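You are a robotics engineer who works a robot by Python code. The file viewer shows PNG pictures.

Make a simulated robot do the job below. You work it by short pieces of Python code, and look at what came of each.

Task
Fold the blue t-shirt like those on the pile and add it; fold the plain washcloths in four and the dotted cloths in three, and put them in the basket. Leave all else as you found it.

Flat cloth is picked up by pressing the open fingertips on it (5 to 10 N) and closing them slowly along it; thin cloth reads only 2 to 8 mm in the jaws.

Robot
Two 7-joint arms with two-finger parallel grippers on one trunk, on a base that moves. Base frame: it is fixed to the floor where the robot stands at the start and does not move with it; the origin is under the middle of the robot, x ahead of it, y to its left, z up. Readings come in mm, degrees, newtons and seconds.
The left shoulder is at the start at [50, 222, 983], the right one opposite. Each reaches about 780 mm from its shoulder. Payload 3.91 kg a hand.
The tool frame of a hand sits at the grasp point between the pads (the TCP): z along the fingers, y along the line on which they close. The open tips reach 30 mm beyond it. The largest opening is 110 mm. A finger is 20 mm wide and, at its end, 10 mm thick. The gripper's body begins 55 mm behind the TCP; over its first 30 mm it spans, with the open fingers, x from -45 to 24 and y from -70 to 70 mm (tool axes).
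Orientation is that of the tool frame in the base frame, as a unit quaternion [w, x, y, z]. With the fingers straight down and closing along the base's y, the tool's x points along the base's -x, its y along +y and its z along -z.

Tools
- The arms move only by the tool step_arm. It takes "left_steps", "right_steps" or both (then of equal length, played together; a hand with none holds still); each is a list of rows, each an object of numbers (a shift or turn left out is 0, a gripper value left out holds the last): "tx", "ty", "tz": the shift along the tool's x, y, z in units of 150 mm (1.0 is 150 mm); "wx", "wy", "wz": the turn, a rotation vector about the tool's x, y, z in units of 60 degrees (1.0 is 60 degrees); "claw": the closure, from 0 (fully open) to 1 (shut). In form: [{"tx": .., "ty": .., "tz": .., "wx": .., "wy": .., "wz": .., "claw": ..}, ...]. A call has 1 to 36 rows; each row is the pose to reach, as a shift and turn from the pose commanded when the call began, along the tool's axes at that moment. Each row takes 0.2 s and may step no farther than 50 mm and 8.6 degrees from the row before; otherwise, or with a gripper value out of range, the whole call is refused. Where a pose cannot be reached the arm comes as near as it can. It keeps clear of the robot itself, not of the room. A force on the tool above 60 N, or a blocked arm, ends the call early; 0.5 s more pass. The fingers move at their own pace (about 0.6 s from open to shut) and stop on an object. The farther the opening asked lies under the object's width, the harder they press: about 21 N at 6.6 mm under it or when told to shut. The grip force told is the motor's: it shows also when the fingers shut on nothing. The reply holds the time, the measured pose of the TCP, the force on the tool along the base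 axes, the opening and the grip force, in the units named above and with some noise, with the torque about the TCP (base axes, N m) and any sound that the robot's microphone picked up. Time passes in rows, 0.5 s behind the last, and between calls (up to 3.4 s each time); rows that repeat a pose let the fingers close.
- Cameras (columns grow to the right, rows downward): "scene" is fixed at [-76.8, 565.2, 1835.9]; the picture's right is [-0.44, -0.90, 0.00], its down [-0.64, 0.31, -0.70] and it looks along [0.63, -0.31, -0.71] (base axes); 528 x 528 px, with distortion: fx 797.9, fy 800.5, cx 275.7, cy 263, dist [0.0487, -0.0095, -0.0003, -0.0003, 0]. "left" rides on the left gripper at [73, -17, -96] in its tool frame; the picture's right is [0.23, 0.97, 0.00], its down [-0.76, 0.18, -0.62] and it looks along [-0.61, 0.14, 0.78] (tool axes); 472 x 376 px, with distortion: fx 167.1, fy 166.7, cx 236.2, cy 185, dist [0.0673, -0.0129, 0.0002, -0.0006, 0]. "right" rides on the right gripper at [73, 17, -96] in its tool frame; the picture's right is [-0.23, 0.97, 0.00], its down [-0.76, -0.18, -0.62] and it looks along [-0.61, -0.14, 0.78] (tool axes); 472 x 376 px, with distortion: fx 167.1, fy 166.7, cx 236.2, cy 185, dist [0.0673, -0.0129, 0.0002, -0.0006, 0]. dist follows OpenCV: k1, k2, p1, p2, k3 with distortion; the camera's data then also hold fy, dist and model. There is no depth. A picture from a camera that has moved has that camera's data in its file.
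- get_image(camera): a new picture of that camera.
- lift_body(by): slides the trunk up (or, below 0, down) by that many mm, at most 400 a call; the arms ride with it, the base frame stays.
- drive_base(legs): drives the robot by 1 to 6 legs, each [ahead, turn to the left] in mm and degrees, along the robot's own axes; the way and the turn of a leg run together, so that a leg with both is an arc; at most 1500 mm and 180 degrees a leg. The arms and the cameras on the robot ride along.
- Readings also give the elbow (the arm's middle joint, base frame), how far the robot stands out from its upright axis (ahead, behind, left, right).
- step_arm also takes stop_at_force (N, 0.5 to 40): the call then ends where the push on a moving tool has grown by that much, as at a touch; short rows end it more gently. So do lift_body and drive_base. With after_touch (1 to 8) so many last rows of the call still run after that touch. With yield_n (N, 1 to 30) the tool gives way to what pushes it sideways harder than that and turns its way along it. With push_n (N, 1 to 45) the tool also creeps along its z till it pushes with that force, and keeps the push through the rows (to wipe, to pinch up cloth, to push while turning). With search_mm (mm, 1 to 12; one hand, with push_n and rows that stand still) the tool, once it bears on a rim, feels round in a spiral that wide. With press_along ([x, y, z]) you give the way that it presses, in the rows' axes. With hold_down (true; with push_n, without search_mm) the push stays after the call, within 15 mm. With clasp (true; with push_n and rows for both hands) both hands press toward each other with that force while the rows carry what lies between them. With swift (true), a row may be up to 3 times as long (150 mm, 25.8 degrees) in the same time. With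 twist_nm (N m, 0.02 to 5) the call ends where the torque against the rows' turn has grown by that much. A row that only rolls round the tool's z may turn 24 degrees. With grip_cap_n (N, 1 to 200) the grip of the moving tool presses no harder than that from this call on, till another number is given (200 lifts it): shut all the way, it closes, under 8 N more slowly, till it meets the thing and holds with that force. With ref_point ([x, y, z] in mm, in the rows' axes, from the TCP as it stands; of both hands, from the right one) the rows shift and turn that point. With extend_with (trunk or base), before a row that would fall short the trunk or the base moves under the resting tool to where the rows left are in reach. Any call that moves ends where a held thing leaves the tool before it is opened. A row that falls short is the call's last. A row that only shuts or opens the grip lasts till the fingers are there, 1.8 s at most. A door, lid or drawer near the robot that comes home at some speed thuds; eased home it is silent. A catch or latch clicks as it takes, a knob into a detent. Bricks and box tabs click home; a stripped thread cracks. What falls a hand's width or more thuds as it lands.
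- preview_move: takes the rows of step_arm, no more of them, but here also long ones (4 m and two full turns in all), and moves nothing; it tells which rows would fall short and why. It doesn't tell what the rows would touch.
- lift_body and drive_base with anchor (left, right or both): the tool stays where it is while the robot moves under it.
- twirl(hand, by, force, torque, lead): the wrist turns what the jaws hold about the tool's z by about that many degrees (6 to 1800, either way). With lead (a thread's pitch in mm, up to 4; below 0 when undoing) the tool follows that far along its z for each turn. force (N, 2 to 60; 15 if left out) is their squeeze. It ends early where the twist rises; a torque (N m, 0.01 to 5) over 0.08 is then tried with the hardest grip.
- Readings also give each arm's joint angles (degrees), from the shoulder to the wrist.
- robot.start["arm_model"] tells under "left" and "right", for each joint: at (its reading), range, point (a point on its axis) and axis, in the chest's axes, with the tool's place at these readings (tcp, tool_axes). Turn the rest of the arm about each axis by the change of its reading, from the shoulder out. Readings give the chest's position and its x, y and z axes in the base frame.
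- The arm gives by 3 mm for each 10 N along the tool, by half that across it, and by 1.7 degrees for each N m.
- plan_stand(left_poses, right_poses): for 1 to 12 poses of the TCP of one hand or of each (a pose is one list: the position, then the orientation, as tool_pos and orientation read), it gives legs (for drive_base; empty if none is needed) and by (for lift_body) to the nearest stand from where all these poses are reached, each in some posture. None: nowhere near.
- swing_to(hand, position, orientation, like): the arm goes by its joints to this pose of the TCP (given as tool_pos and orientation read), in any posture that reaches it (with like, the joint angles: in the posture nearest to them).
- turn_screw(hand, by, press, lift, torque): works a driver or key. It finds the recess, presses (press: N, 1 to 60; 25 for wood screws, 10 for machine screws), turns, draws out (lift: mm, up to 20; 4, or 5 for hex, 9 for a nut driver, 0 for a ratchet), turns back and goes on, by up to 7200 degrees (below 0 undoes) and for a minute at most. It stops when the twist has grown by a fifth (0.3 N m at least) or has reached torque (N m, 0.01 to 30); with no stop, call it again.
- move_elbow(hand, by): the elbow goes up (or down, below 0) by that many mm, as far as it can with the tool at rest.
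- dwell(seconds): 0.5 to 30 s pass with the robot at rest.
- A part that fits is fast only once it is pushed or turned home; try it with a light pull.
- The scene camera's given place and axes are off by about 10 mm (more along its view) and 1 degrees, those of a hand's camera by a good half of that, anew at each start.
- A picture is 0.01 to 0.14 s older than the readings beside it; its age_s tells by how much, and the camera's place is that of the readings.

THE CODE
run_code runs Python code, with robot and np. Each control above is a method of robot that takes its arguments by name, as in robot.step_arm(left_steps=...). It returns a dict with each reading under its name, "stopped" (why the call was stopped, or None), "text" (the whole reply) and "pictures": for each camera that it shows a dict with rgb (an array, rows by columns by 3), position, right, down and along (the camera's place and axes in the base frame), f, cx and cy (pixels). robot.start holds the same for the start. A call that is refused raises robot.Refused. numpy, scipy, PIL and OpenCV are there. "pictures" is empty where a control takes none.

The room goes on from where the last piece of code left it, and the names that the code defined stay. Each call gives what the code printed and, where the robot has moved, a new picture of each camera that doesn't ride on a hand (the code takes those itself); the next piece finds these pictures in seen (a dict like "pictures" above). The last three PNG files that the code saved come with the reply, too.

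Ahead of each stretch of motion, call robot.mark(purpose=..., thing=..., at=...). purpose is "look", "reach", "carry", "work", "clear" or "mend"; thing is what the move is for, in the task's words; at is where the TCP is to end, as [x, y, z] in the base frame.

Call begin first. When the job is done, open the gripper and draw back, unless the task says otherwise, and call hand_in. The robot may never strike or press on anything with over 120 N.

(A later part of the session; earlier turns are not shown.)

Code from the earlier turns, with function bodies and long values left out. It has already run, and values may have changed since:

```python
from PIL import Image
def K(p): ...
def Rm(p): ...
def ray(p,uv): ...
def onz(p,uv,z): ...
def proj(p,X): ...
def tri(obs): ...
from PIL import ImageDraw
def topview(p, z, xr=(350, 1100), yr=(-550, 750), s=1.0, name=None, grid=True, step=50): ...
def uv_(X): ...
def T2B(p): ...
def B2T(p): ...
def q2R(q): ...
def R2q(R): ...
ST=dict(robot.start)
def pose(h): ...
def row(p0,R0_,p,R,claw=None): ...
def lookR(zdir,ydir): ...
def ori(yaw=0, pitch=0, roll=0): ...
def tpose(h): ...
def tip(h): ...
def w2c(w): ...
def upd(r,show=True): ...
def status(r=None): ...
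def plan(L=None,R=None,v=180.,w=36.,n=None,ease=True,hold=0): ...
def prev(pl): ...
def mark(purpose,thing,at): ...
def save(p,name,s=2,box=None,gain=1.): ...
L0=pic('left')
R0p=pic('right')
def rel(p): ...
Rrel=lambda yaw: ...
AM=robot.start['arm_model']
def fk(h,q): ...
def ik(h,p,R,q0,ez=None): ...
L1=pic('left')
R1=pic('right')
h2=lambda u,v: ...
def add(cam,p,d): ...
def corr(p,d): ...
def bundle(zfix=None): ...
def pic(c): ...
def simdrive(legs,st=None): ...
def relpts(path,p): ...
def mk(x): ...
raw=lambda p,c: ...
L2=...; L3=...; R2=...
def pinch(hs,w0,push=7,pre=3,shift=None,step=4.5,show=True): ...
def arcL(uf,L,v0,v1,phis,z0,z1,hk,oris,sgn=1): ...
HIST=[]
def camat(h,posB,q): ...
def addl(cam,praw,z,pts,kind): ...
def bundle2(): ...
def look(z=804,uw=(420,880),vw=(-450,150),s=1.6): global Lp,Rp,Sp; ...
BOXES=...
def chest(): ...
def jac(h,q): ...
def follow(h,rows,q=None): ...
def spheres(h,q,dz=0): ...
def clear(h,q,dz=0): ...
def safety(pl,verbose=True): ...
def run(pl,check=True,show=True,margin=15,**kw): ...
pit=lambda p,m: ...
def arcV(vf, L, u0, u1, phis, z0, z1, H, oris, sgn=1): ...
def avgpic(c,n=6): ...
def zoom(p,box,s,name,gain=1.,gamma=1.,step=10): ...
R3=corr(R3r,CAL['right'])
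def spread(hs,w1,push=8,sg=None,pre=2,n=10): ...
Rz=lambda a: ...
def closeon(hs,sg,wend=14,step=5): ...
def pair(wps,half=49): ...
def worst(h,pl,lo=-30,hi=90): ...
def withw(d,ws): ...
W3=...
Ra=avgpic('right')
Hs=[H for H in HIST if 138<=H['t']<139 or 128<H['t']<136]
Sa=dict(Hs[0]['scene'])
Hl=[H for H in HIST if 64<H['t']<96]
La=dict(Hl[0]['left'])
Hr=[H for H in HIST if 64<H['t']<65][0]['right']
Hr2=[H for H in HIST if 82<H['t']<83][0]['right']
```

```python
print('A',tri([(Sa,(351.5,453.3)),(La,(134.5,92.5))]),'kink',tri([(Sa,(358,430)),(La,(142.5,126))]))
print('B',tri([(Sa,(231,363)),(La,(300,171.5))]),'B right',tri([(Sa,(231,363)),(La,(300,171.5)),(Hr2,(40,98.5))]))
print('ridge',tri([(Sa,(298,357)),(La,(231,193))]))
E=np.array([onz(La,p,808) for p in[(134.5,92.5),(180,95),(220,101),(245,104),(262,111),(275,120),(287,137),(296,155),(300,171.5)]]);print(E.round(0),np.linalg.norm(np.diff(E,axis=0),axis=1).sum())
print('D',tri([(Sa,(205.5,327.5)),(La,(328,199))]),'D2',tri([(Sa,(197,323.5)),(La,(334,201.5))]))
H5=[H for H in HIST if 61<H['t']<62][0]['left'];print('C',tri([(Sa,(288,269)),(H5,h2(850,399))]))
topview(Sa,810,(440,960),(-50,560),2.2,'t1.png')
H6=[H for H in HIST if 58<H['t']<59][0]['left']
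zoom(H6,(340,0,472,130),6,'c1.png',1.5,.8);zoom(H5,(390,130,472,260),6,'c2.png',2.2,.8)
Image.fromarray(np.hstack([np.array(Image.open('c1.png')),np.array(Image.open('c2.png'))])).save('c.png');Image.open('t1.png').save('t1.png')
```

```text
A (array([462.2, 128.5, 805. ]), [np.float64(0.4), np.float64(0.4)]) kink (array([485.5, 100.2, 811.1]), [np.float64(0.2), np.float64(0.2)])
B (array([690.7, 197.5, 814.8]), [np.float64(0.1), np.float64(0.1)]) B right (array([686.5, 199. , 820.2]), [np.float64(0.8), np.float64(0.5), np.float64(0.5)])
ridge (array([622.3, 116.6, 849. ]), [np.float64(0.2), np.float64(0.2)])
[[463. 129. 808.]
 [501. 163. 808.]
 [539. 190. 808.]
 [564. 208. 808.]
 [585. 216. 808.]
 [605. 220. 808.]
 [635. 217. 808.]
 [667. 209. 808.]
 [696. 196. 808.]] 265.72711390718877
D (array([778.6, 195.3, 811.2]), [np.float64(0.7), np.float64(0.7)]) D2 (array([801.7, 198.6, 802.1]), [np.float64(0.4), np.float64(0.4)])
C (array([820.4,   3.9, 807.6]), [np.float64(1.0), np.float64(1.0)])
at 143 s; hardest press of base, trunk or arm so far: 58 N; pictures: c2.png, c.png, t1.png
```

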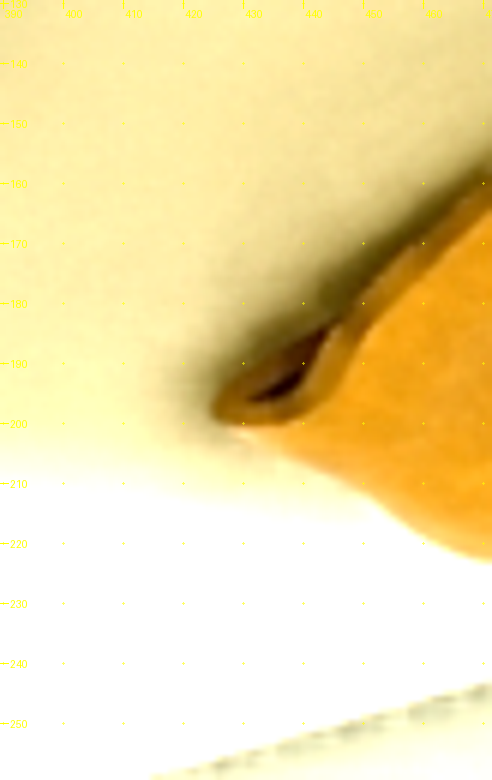

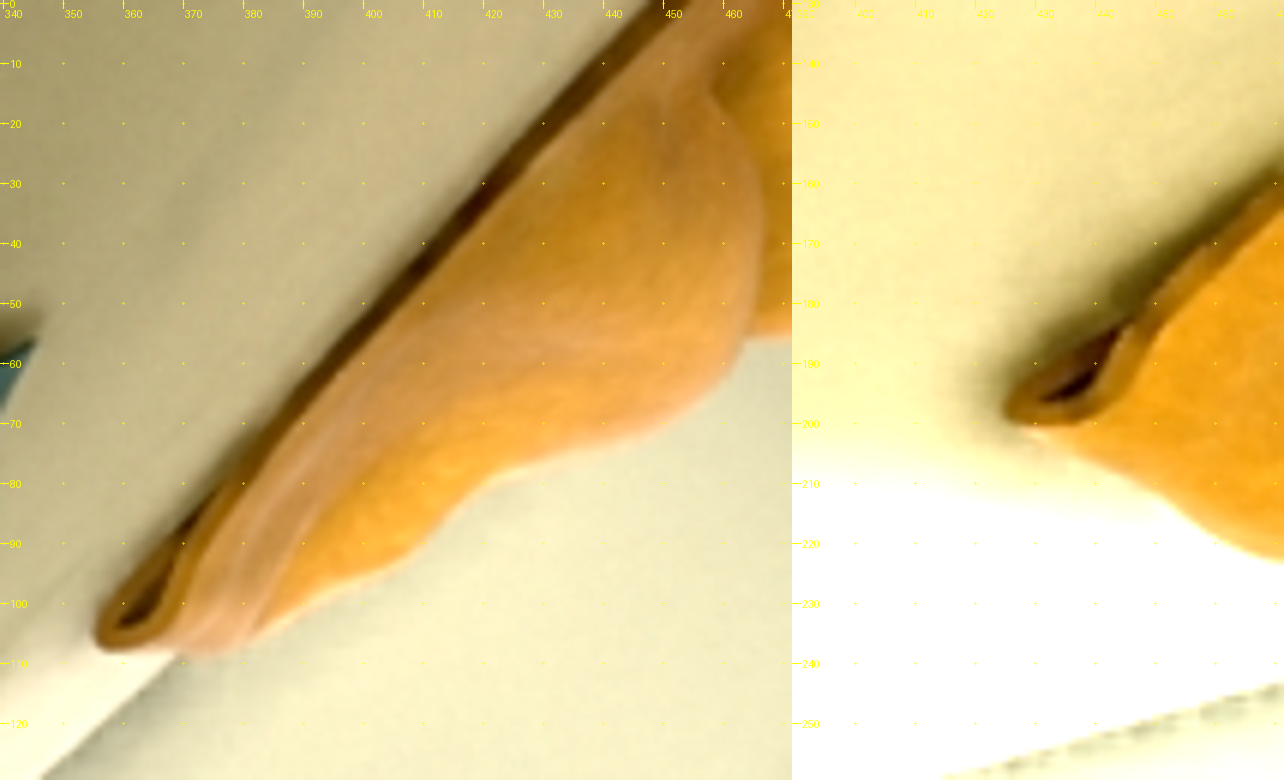

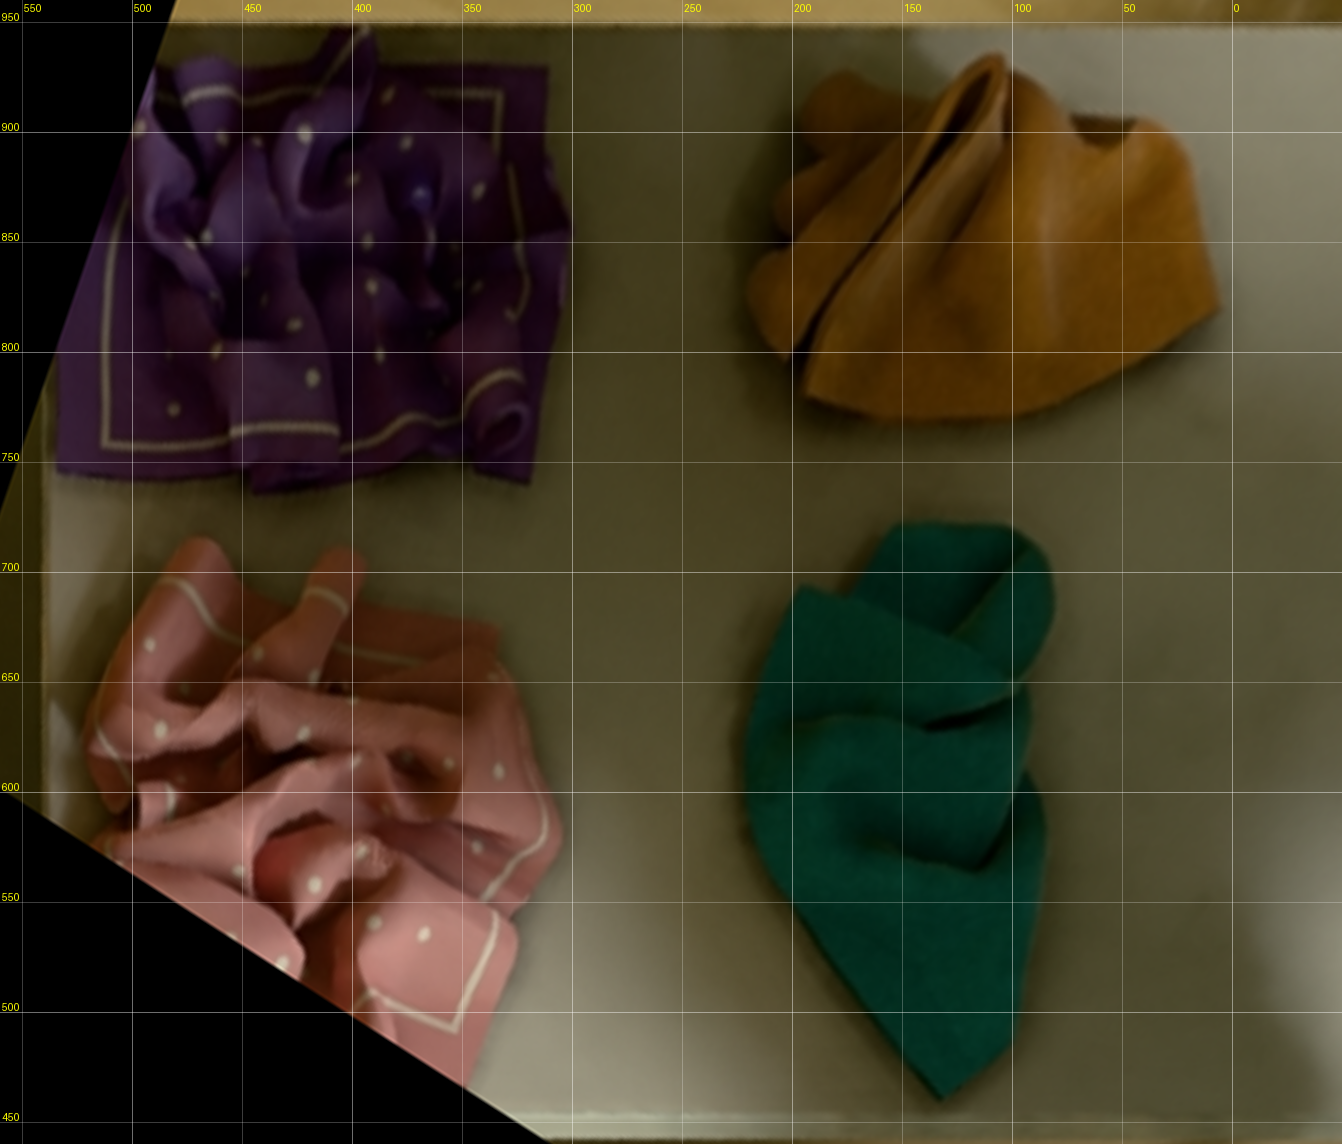

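```python
import inspect
status()
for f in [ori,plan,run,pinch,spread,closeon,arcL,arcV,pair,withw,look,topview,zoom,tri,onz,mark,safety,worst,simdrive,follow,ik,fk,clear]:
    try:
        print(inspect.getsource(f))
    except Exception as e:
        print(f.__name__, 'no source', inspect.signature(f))
print(BOXES)
```

```text
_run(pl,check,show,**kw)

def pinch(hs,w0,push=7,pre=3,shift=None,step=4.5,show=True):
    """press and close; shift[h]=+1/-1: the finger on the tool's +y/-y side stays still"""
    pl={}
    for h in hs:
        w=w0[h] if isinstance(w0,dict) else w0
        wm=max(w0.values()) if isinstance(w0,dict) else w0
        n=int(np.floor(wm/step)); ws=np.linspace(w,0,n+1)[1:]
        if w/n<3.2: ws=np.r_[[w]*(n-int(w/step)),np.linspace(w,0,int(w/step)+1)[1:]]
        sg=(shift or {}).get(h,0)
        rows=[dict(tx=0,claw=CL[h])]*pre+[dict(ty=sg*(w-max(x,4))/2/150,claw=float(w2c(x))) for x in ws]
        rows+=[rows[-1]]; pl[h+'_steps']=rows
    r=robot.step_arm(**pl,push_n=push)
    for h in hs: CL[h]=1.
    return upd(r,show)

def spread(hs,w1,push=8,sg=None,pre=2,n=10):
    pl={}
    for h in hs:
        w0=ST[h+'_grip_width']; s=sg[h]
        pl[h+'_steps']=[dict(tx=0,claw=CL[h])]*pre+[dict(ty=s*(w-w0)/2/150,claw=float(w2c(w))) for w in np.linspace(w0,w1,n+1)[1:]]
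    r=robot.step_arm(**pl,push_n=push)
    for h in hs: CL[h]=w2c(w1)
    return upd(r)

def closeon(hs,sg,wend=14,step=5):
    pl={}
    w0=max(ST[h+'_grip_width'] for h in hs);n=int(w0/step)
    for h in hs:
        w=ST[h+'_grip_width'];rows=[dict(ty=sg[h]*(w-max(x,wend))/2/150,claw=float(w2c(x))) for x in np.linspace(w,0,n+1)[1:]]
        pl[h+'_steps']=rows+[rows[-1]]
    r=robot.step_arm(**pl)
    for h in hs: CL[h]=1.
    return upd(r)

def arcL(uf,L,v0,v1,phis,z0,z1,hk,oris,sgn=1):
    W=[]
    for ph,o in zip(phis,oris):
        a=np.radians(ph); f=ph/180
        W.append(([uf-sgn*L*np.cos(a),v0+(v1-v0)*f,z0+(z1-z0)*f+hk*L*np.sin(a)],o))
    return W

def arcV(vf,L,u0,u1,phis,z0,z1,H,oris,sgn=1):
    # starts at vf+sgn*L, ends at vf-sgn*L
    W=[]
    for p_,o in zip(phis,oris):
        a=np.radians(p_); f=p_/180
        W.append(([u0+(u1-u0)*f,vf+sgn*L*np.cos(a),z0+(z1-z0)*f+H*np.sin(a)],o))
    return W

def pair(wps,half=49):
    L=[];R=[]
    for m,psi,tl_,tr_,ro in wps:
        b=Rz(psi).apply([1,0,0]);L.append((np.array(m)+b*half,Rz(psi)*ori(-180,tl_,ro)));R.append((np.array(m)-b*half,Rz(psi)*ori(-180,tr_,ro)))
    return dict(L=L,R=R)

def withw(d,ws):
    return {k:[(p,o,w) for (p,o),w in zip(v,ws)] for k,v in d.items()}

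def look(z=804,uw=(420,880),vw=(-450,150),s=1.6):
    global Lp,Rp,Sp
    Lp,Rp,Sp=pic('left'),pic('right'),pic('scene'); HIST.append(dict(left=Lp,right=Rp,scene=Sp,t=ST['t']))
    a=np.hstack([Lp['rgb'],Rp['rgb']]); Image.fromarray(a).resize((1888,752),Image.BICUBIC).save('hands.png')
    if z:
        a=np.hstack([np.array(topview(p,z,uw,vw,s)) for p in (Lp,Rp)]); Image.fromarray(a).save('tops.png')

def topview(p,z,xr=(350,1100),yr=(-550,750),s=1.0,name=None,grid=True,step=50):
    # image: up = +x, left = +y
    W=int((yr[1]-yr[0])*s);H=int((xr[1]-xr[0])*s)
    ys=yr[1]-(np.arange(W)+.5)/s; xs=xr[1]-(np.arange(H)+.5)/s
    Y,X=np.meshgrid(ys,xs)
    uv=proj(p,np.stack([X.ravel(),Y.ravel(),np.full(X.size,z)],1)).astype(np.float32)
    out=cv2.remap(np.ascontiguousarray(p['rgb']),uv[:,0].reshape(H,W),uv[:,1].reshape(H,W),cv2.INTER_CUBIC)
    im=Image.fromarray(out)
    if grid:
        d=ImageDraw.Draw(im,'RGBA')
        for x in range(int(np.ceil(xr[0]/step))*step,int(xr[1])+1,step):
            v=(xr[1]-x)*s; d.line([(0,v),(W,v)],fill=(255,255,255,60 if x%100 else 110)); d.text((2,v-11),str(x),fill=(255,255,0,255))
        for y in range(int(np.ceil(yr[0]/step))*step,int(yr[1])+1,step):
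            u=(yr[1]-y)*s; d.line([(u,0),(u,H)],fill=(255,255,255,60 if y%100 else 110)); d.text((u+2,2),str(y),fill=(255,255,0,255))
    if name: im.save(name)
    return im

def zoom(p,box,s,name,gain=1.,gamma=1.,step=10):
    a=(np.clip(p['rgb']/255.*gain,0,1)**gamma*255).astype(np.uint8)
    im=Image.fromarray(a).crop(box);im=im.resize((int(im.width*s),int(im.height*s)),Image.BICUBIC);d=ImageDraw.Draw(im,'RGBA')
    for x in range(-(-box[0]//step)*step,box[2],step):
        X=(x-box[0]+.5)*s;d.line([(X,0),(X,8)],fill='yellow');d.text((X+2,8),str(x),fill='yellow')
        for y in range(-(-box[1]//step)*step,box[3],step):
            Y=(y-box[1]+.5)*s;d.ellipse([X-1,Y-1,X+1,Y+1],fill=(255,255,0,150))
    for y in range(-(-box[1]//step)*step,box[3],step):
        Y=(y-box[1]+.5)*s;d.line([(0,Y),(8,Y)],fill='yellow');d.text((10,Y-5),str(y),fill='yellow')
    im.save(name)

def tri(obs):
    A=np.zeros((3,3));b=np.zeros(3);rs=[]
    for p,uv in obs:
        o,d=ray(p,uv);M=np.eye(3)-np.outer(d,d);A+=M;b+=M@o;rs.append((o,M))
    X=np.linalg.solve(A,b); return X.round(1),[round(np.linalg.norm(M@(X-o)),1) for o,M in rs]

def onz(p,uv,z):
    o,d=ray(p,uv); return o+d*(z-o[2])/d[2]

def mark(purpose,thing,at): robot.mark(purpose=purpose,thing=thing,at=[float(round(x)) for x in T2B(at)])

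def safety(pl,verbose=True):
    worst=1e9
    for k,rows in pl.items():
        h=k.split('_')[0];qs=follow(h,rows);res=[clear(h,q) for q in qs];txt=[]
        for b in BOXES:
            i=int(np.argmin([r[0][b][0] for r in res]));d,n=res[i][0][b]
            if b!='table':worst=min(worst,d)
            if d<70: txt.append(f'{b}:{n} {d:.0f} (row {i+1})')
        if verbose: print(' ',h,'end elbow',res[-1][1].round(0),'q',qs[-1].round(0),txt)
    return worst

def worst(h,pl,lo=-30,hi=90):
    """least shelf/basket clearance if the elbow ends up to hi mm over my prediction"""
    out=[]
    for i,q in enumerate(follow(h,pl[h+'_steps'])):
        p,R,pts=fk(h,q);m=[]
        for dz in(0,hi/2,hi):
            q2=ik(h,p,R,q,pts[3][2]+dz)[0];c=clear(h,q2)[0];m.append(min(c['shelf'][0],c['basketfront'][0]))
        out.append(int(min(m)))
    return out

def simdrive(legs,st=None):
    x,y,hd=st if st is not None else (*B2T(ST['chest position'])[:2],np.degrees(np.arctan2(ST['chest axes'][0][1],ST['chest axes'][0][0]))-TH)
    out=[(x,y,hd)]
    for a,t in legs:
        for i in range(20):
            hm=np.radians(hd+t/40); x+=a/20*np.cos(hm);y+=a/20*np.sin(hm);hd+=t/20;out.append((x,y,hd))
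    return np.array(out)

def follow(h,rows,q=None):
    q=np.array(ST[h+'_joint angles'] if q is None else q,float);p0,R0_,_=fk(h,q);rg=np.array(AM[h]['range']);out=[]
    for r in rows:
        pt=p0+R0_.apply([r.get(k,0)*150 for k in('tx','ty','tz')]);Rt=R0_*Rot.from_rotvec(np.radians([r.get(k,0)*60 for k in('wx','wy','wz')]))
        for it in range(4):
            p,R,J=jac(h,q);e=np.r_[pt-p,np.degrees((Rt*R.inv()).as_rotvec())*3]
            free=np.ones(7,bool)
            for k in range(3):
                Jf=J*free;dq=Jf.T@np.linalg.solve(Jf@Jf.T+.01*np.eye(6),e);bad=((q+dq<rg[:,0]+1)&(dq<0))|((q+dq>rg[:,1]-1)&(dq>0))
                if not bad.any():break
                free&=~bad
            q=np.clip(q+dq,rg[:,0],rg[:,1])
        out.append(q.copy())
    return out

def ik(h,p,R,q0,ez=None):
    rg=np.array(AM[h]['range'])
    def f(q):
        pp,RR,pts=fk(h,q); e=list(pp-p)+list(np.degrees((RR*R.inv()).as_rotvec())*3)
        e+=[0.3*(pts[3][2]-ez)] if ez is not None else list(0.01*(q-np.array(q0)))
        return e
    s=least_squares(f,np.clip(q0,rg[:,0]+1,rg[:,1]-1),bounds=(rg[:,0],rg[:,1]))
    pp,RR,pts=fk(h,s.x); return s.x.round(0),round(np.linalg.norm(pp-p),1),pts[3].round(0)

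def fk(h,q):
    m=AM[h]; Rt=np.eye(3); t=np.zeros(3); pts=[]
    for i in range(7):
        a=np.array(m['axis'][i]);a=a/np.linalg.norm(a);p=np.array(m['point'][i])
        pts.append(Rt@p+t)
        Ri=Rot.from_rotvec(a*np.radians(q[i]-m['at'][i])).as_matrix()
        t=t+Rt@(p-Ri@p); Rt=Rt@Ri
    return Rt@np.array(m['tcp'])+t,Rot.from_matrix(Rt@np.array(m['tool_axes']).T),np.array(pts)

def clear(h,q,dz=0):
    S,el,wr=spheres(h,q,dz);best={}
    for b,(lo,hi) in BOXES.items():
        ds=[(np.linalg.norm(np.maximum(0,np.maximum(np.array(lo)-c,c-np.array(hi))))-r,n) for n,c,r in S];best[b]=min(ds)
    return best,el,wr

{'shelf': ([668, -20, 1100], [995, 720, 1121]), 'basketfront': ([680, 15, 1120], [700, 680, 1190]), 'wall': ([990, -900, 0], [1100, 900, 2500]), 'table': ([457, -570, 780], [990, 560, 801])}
at 143 s; hardest press of base, trunk or arm so far: 58 N; pictures: none, as the robot has not moved
```

```python
status()
look(0)
Image.fromarray(Sp['rgb']).resize((1056,1056),Image.BICUBIC).save('scene.png')
_=topview(Sp,805,(420,1000),(-400,600),1.4,'top.png')
```

```text
left tip [ 538.7 -100.   926.5] z [-0.  0. -1.] y [ 0.98  0.17 -0.  ] F [0.3, 0.7, -0.2] w 29.3 g 0.0 elb [ 570.  183. 1101.] q [82.7, 26.3, -80.2, 126.9, 88.9, -99.2, 20.2]
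right tip [ 660.3 -420.1  934.8] z [-0. -0. -1.] y [ 1.  0. -0.] F [0.5, 0.5, 1.1] w 90.9 g 0.1 elb [ 457. -624. 1143.] q [93.7, 60.4, -90.3, 109.7, -87.3, 92.4, -40.9]
t 142.5 base [ 245. -153.] -0.3 chest [ 245. -152. 1133.]
at 143 s; hardest press of base, trunk or arm so far: 58 N; pictures: hands.png, scene.png, top.png
```

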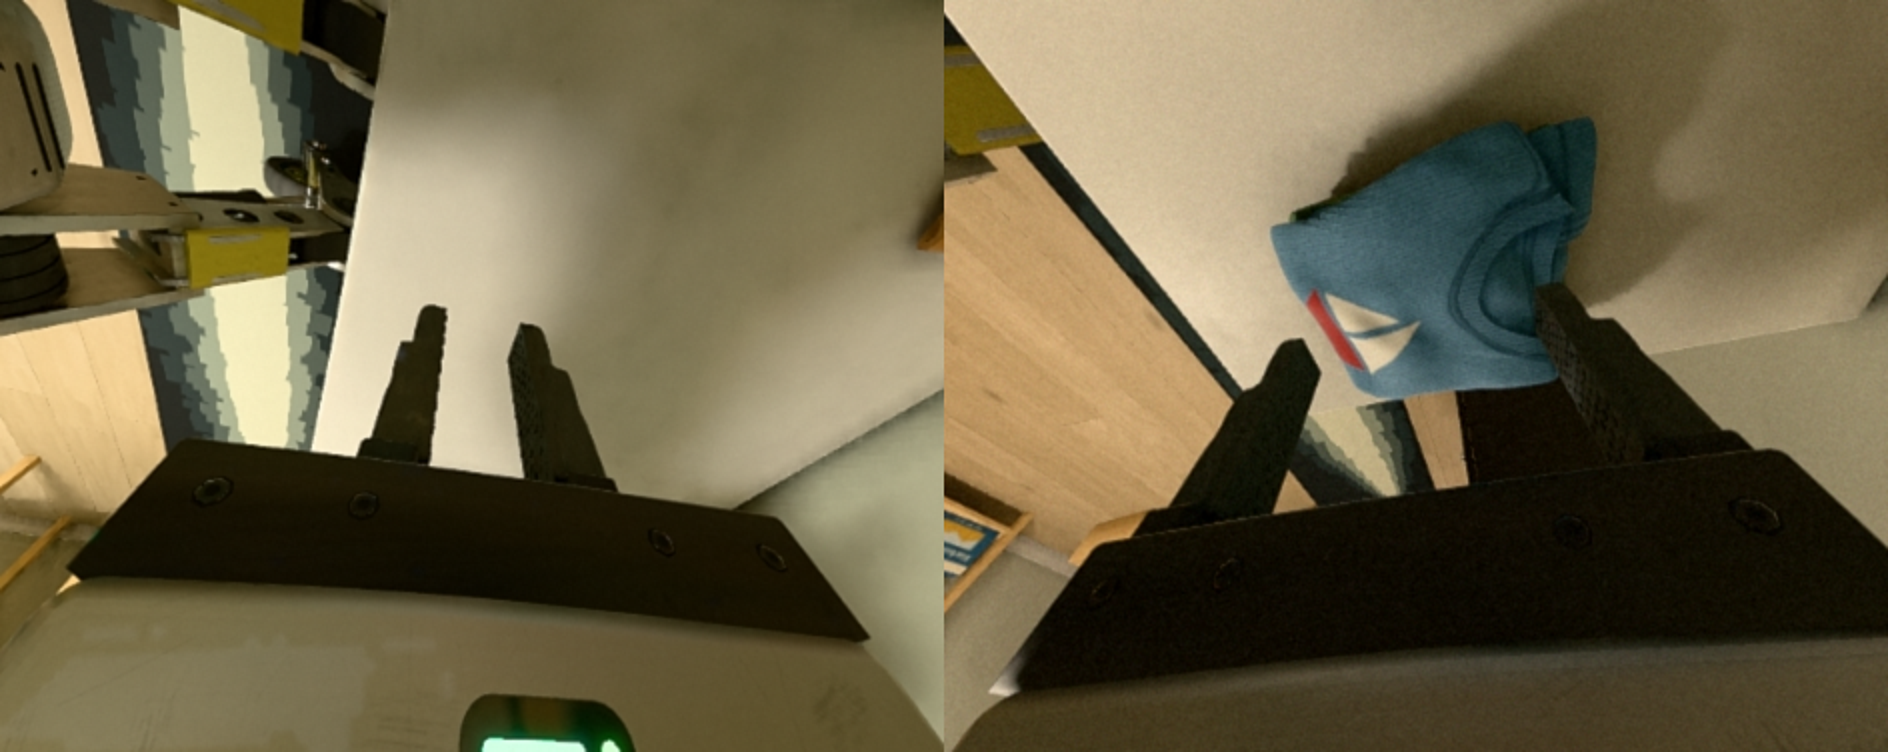

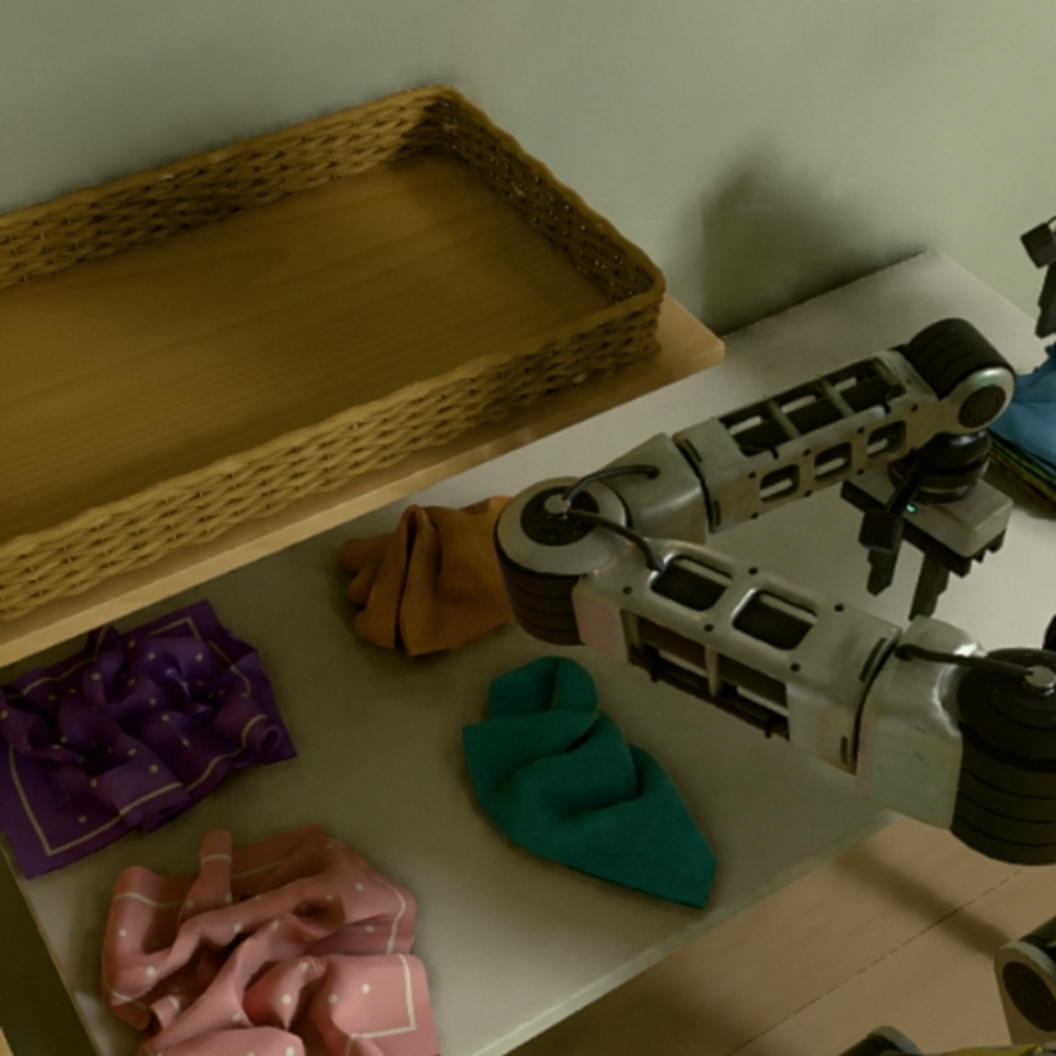

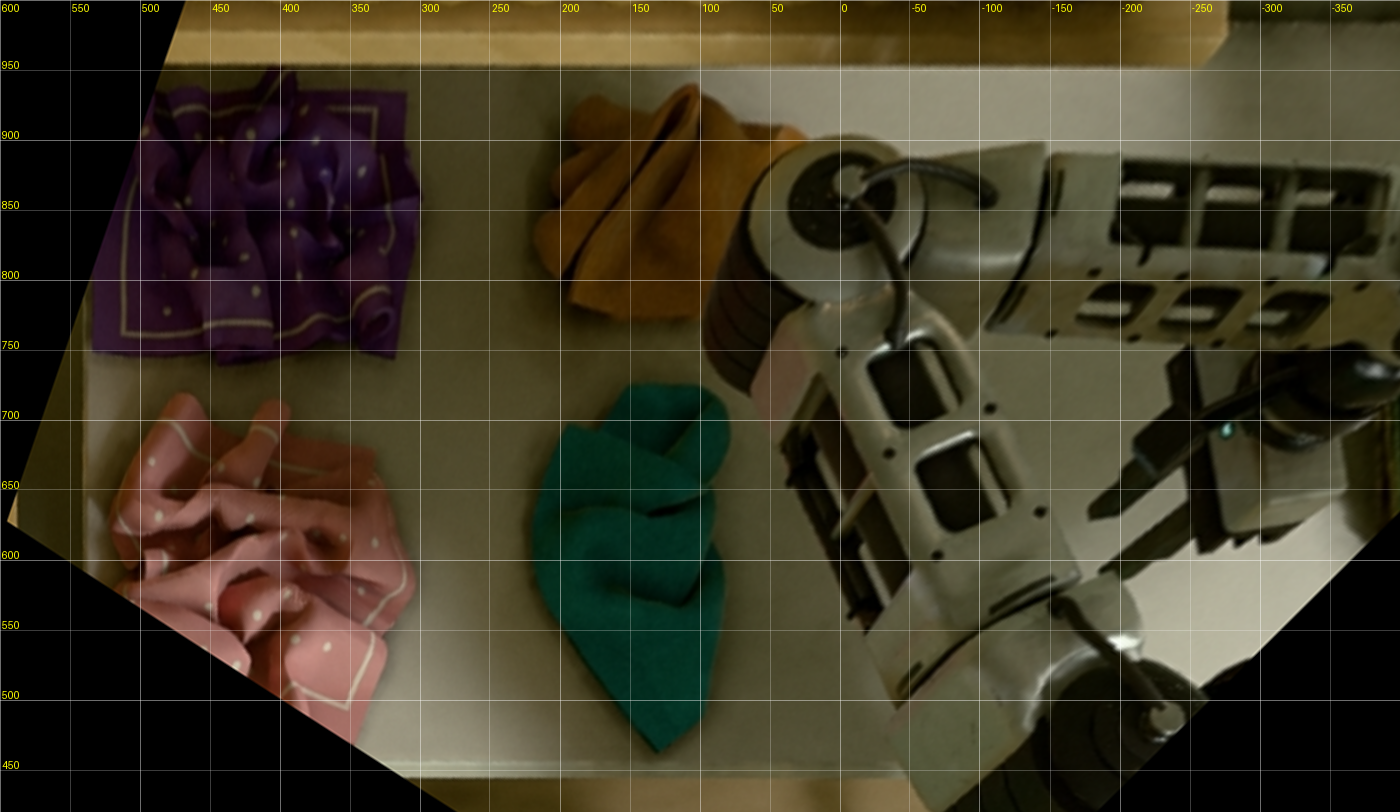

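```python
print(ST['stands out'],ST['trunk travel left (down, up)'])
for h in ['left','right']: print(h,AM[h]['range'],AM[h]['point'][1])
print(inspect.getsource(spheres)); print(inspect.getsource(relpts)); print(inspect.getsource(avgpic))
S=avgpic('scene')
zoom(S,(215,315,375,470),6.5,'z1.png',gain=2.2,gamma=.8)
print(len(HIST),[ (i,H['t']) for i,H in enumerate(HIST)])
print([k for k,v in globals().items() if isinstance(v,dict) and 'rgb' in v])
```

```text
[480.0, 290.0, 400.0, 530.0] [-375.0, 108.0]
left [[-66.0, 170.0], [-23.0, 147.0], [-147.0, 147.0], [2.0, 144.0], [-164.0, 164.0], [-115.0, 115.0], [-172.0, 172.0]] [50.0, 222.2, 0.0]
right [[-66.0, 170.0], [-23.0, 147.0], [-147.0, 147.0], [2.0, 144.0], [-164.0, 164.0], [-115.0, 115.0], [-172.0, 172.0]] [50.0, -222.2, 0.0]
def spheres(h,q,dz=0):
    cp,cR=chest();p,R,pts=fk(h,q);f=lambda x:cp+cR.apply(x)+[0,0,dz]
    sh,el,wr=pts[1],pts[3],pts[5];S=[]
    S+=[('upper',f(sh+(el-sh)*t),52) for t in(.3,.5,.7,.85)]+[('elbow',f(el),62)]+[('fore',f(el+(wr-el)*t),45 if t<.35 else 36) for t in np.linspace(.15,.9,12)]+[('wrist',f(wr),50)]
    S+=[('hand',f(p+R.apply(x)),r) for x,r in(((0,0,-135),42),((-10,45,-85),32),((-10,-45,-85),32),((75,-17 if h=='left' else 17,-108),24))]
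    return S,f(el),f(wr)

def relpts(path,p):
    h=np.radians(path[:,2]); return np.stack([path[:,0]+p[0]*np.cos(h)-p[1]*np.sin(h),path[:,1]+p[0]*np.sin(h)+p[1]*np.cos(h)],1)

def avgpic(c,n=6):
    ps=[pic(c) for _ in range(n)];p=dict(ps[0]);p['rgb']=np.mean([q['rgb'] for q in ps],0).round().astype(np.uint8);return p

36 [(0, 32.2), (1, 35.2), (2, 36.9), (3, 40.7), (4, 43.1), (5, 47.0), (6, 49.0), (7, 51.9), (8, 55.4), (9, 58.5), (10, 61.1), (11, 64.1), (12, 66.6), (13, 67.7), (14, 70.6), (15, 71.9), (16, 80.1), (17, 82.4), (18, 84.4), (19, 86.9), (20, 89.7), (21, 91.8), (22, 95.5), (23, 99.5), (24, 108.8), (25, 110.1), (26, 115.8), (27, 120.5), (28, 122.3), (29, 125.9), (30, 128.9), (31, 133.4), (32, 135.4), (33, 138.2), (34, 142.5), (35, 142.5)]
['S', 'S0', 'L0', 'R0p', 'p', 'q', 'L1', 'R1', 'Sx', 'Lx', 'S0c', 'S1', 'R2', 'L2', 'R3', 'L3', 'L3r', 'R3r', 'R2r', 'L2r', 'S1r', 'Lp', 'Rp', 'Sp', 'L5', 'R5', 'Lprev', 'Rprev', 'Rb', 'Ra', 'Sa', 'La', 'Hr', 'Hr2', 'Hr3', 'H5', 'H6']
at 143 s; hardest press of base, trunk or arm so far: 58 N; pictures: z1.png
```

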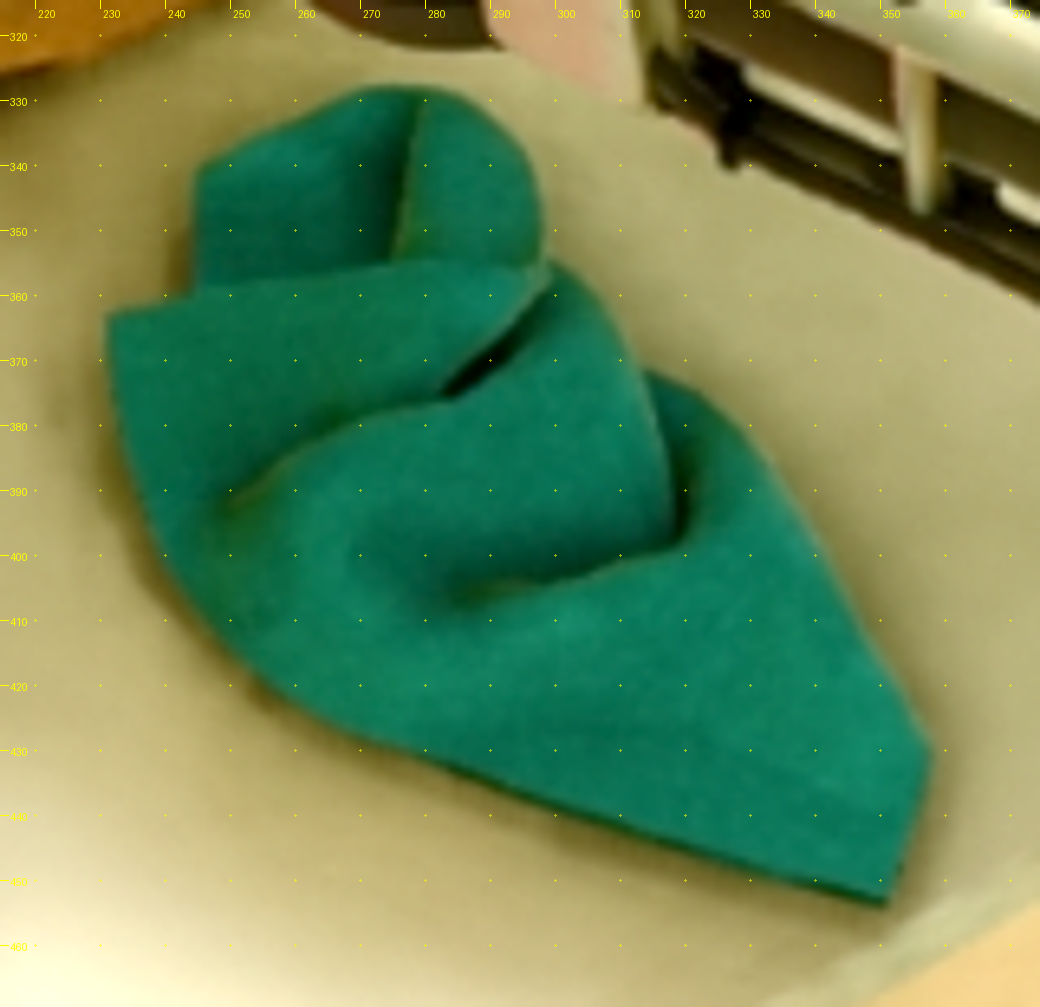

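```python
def sheet(ps,name,cols=4,s=1.0,labels=None):
    w,h=int(472*s),int(376*s); rows=-(-len(ps)//cols)
    im=Image.new('RGB',(w*cols,h*rows)); d=ImageDraw.Draw(im)
    for i,p in enumerate(ps):
        im.paste(Image.fromarray(p['rgb']).resize((w,h)),((i%cols)*w,(i//cols)*h)); d.text(((i%cols)*w+3,(i//cols)*h+3),str(labels[i] if labels else i),fill='yellow')
    im.save(name)
idx=[0,2,4,6,9,12,15,16,18,20,23,24,26,28,31,33]
sheet([HIST[i]['left'] for i in idx],'s1.png',labels=idx)
sheet([HIST[i]['right'] for i in idx],'s2.png',labels=idx)
sheet([L0,R0p,L1,R1,L2,R2,L3,R3],'s3.png',labels=['L0','R0p','L1','R1','L2','R2','L3','R3'])
```

```text
at 143 s; hardest press of base, trunk or arm so far: 58 N; pictures: s1.png, s2.png, s3.png
```

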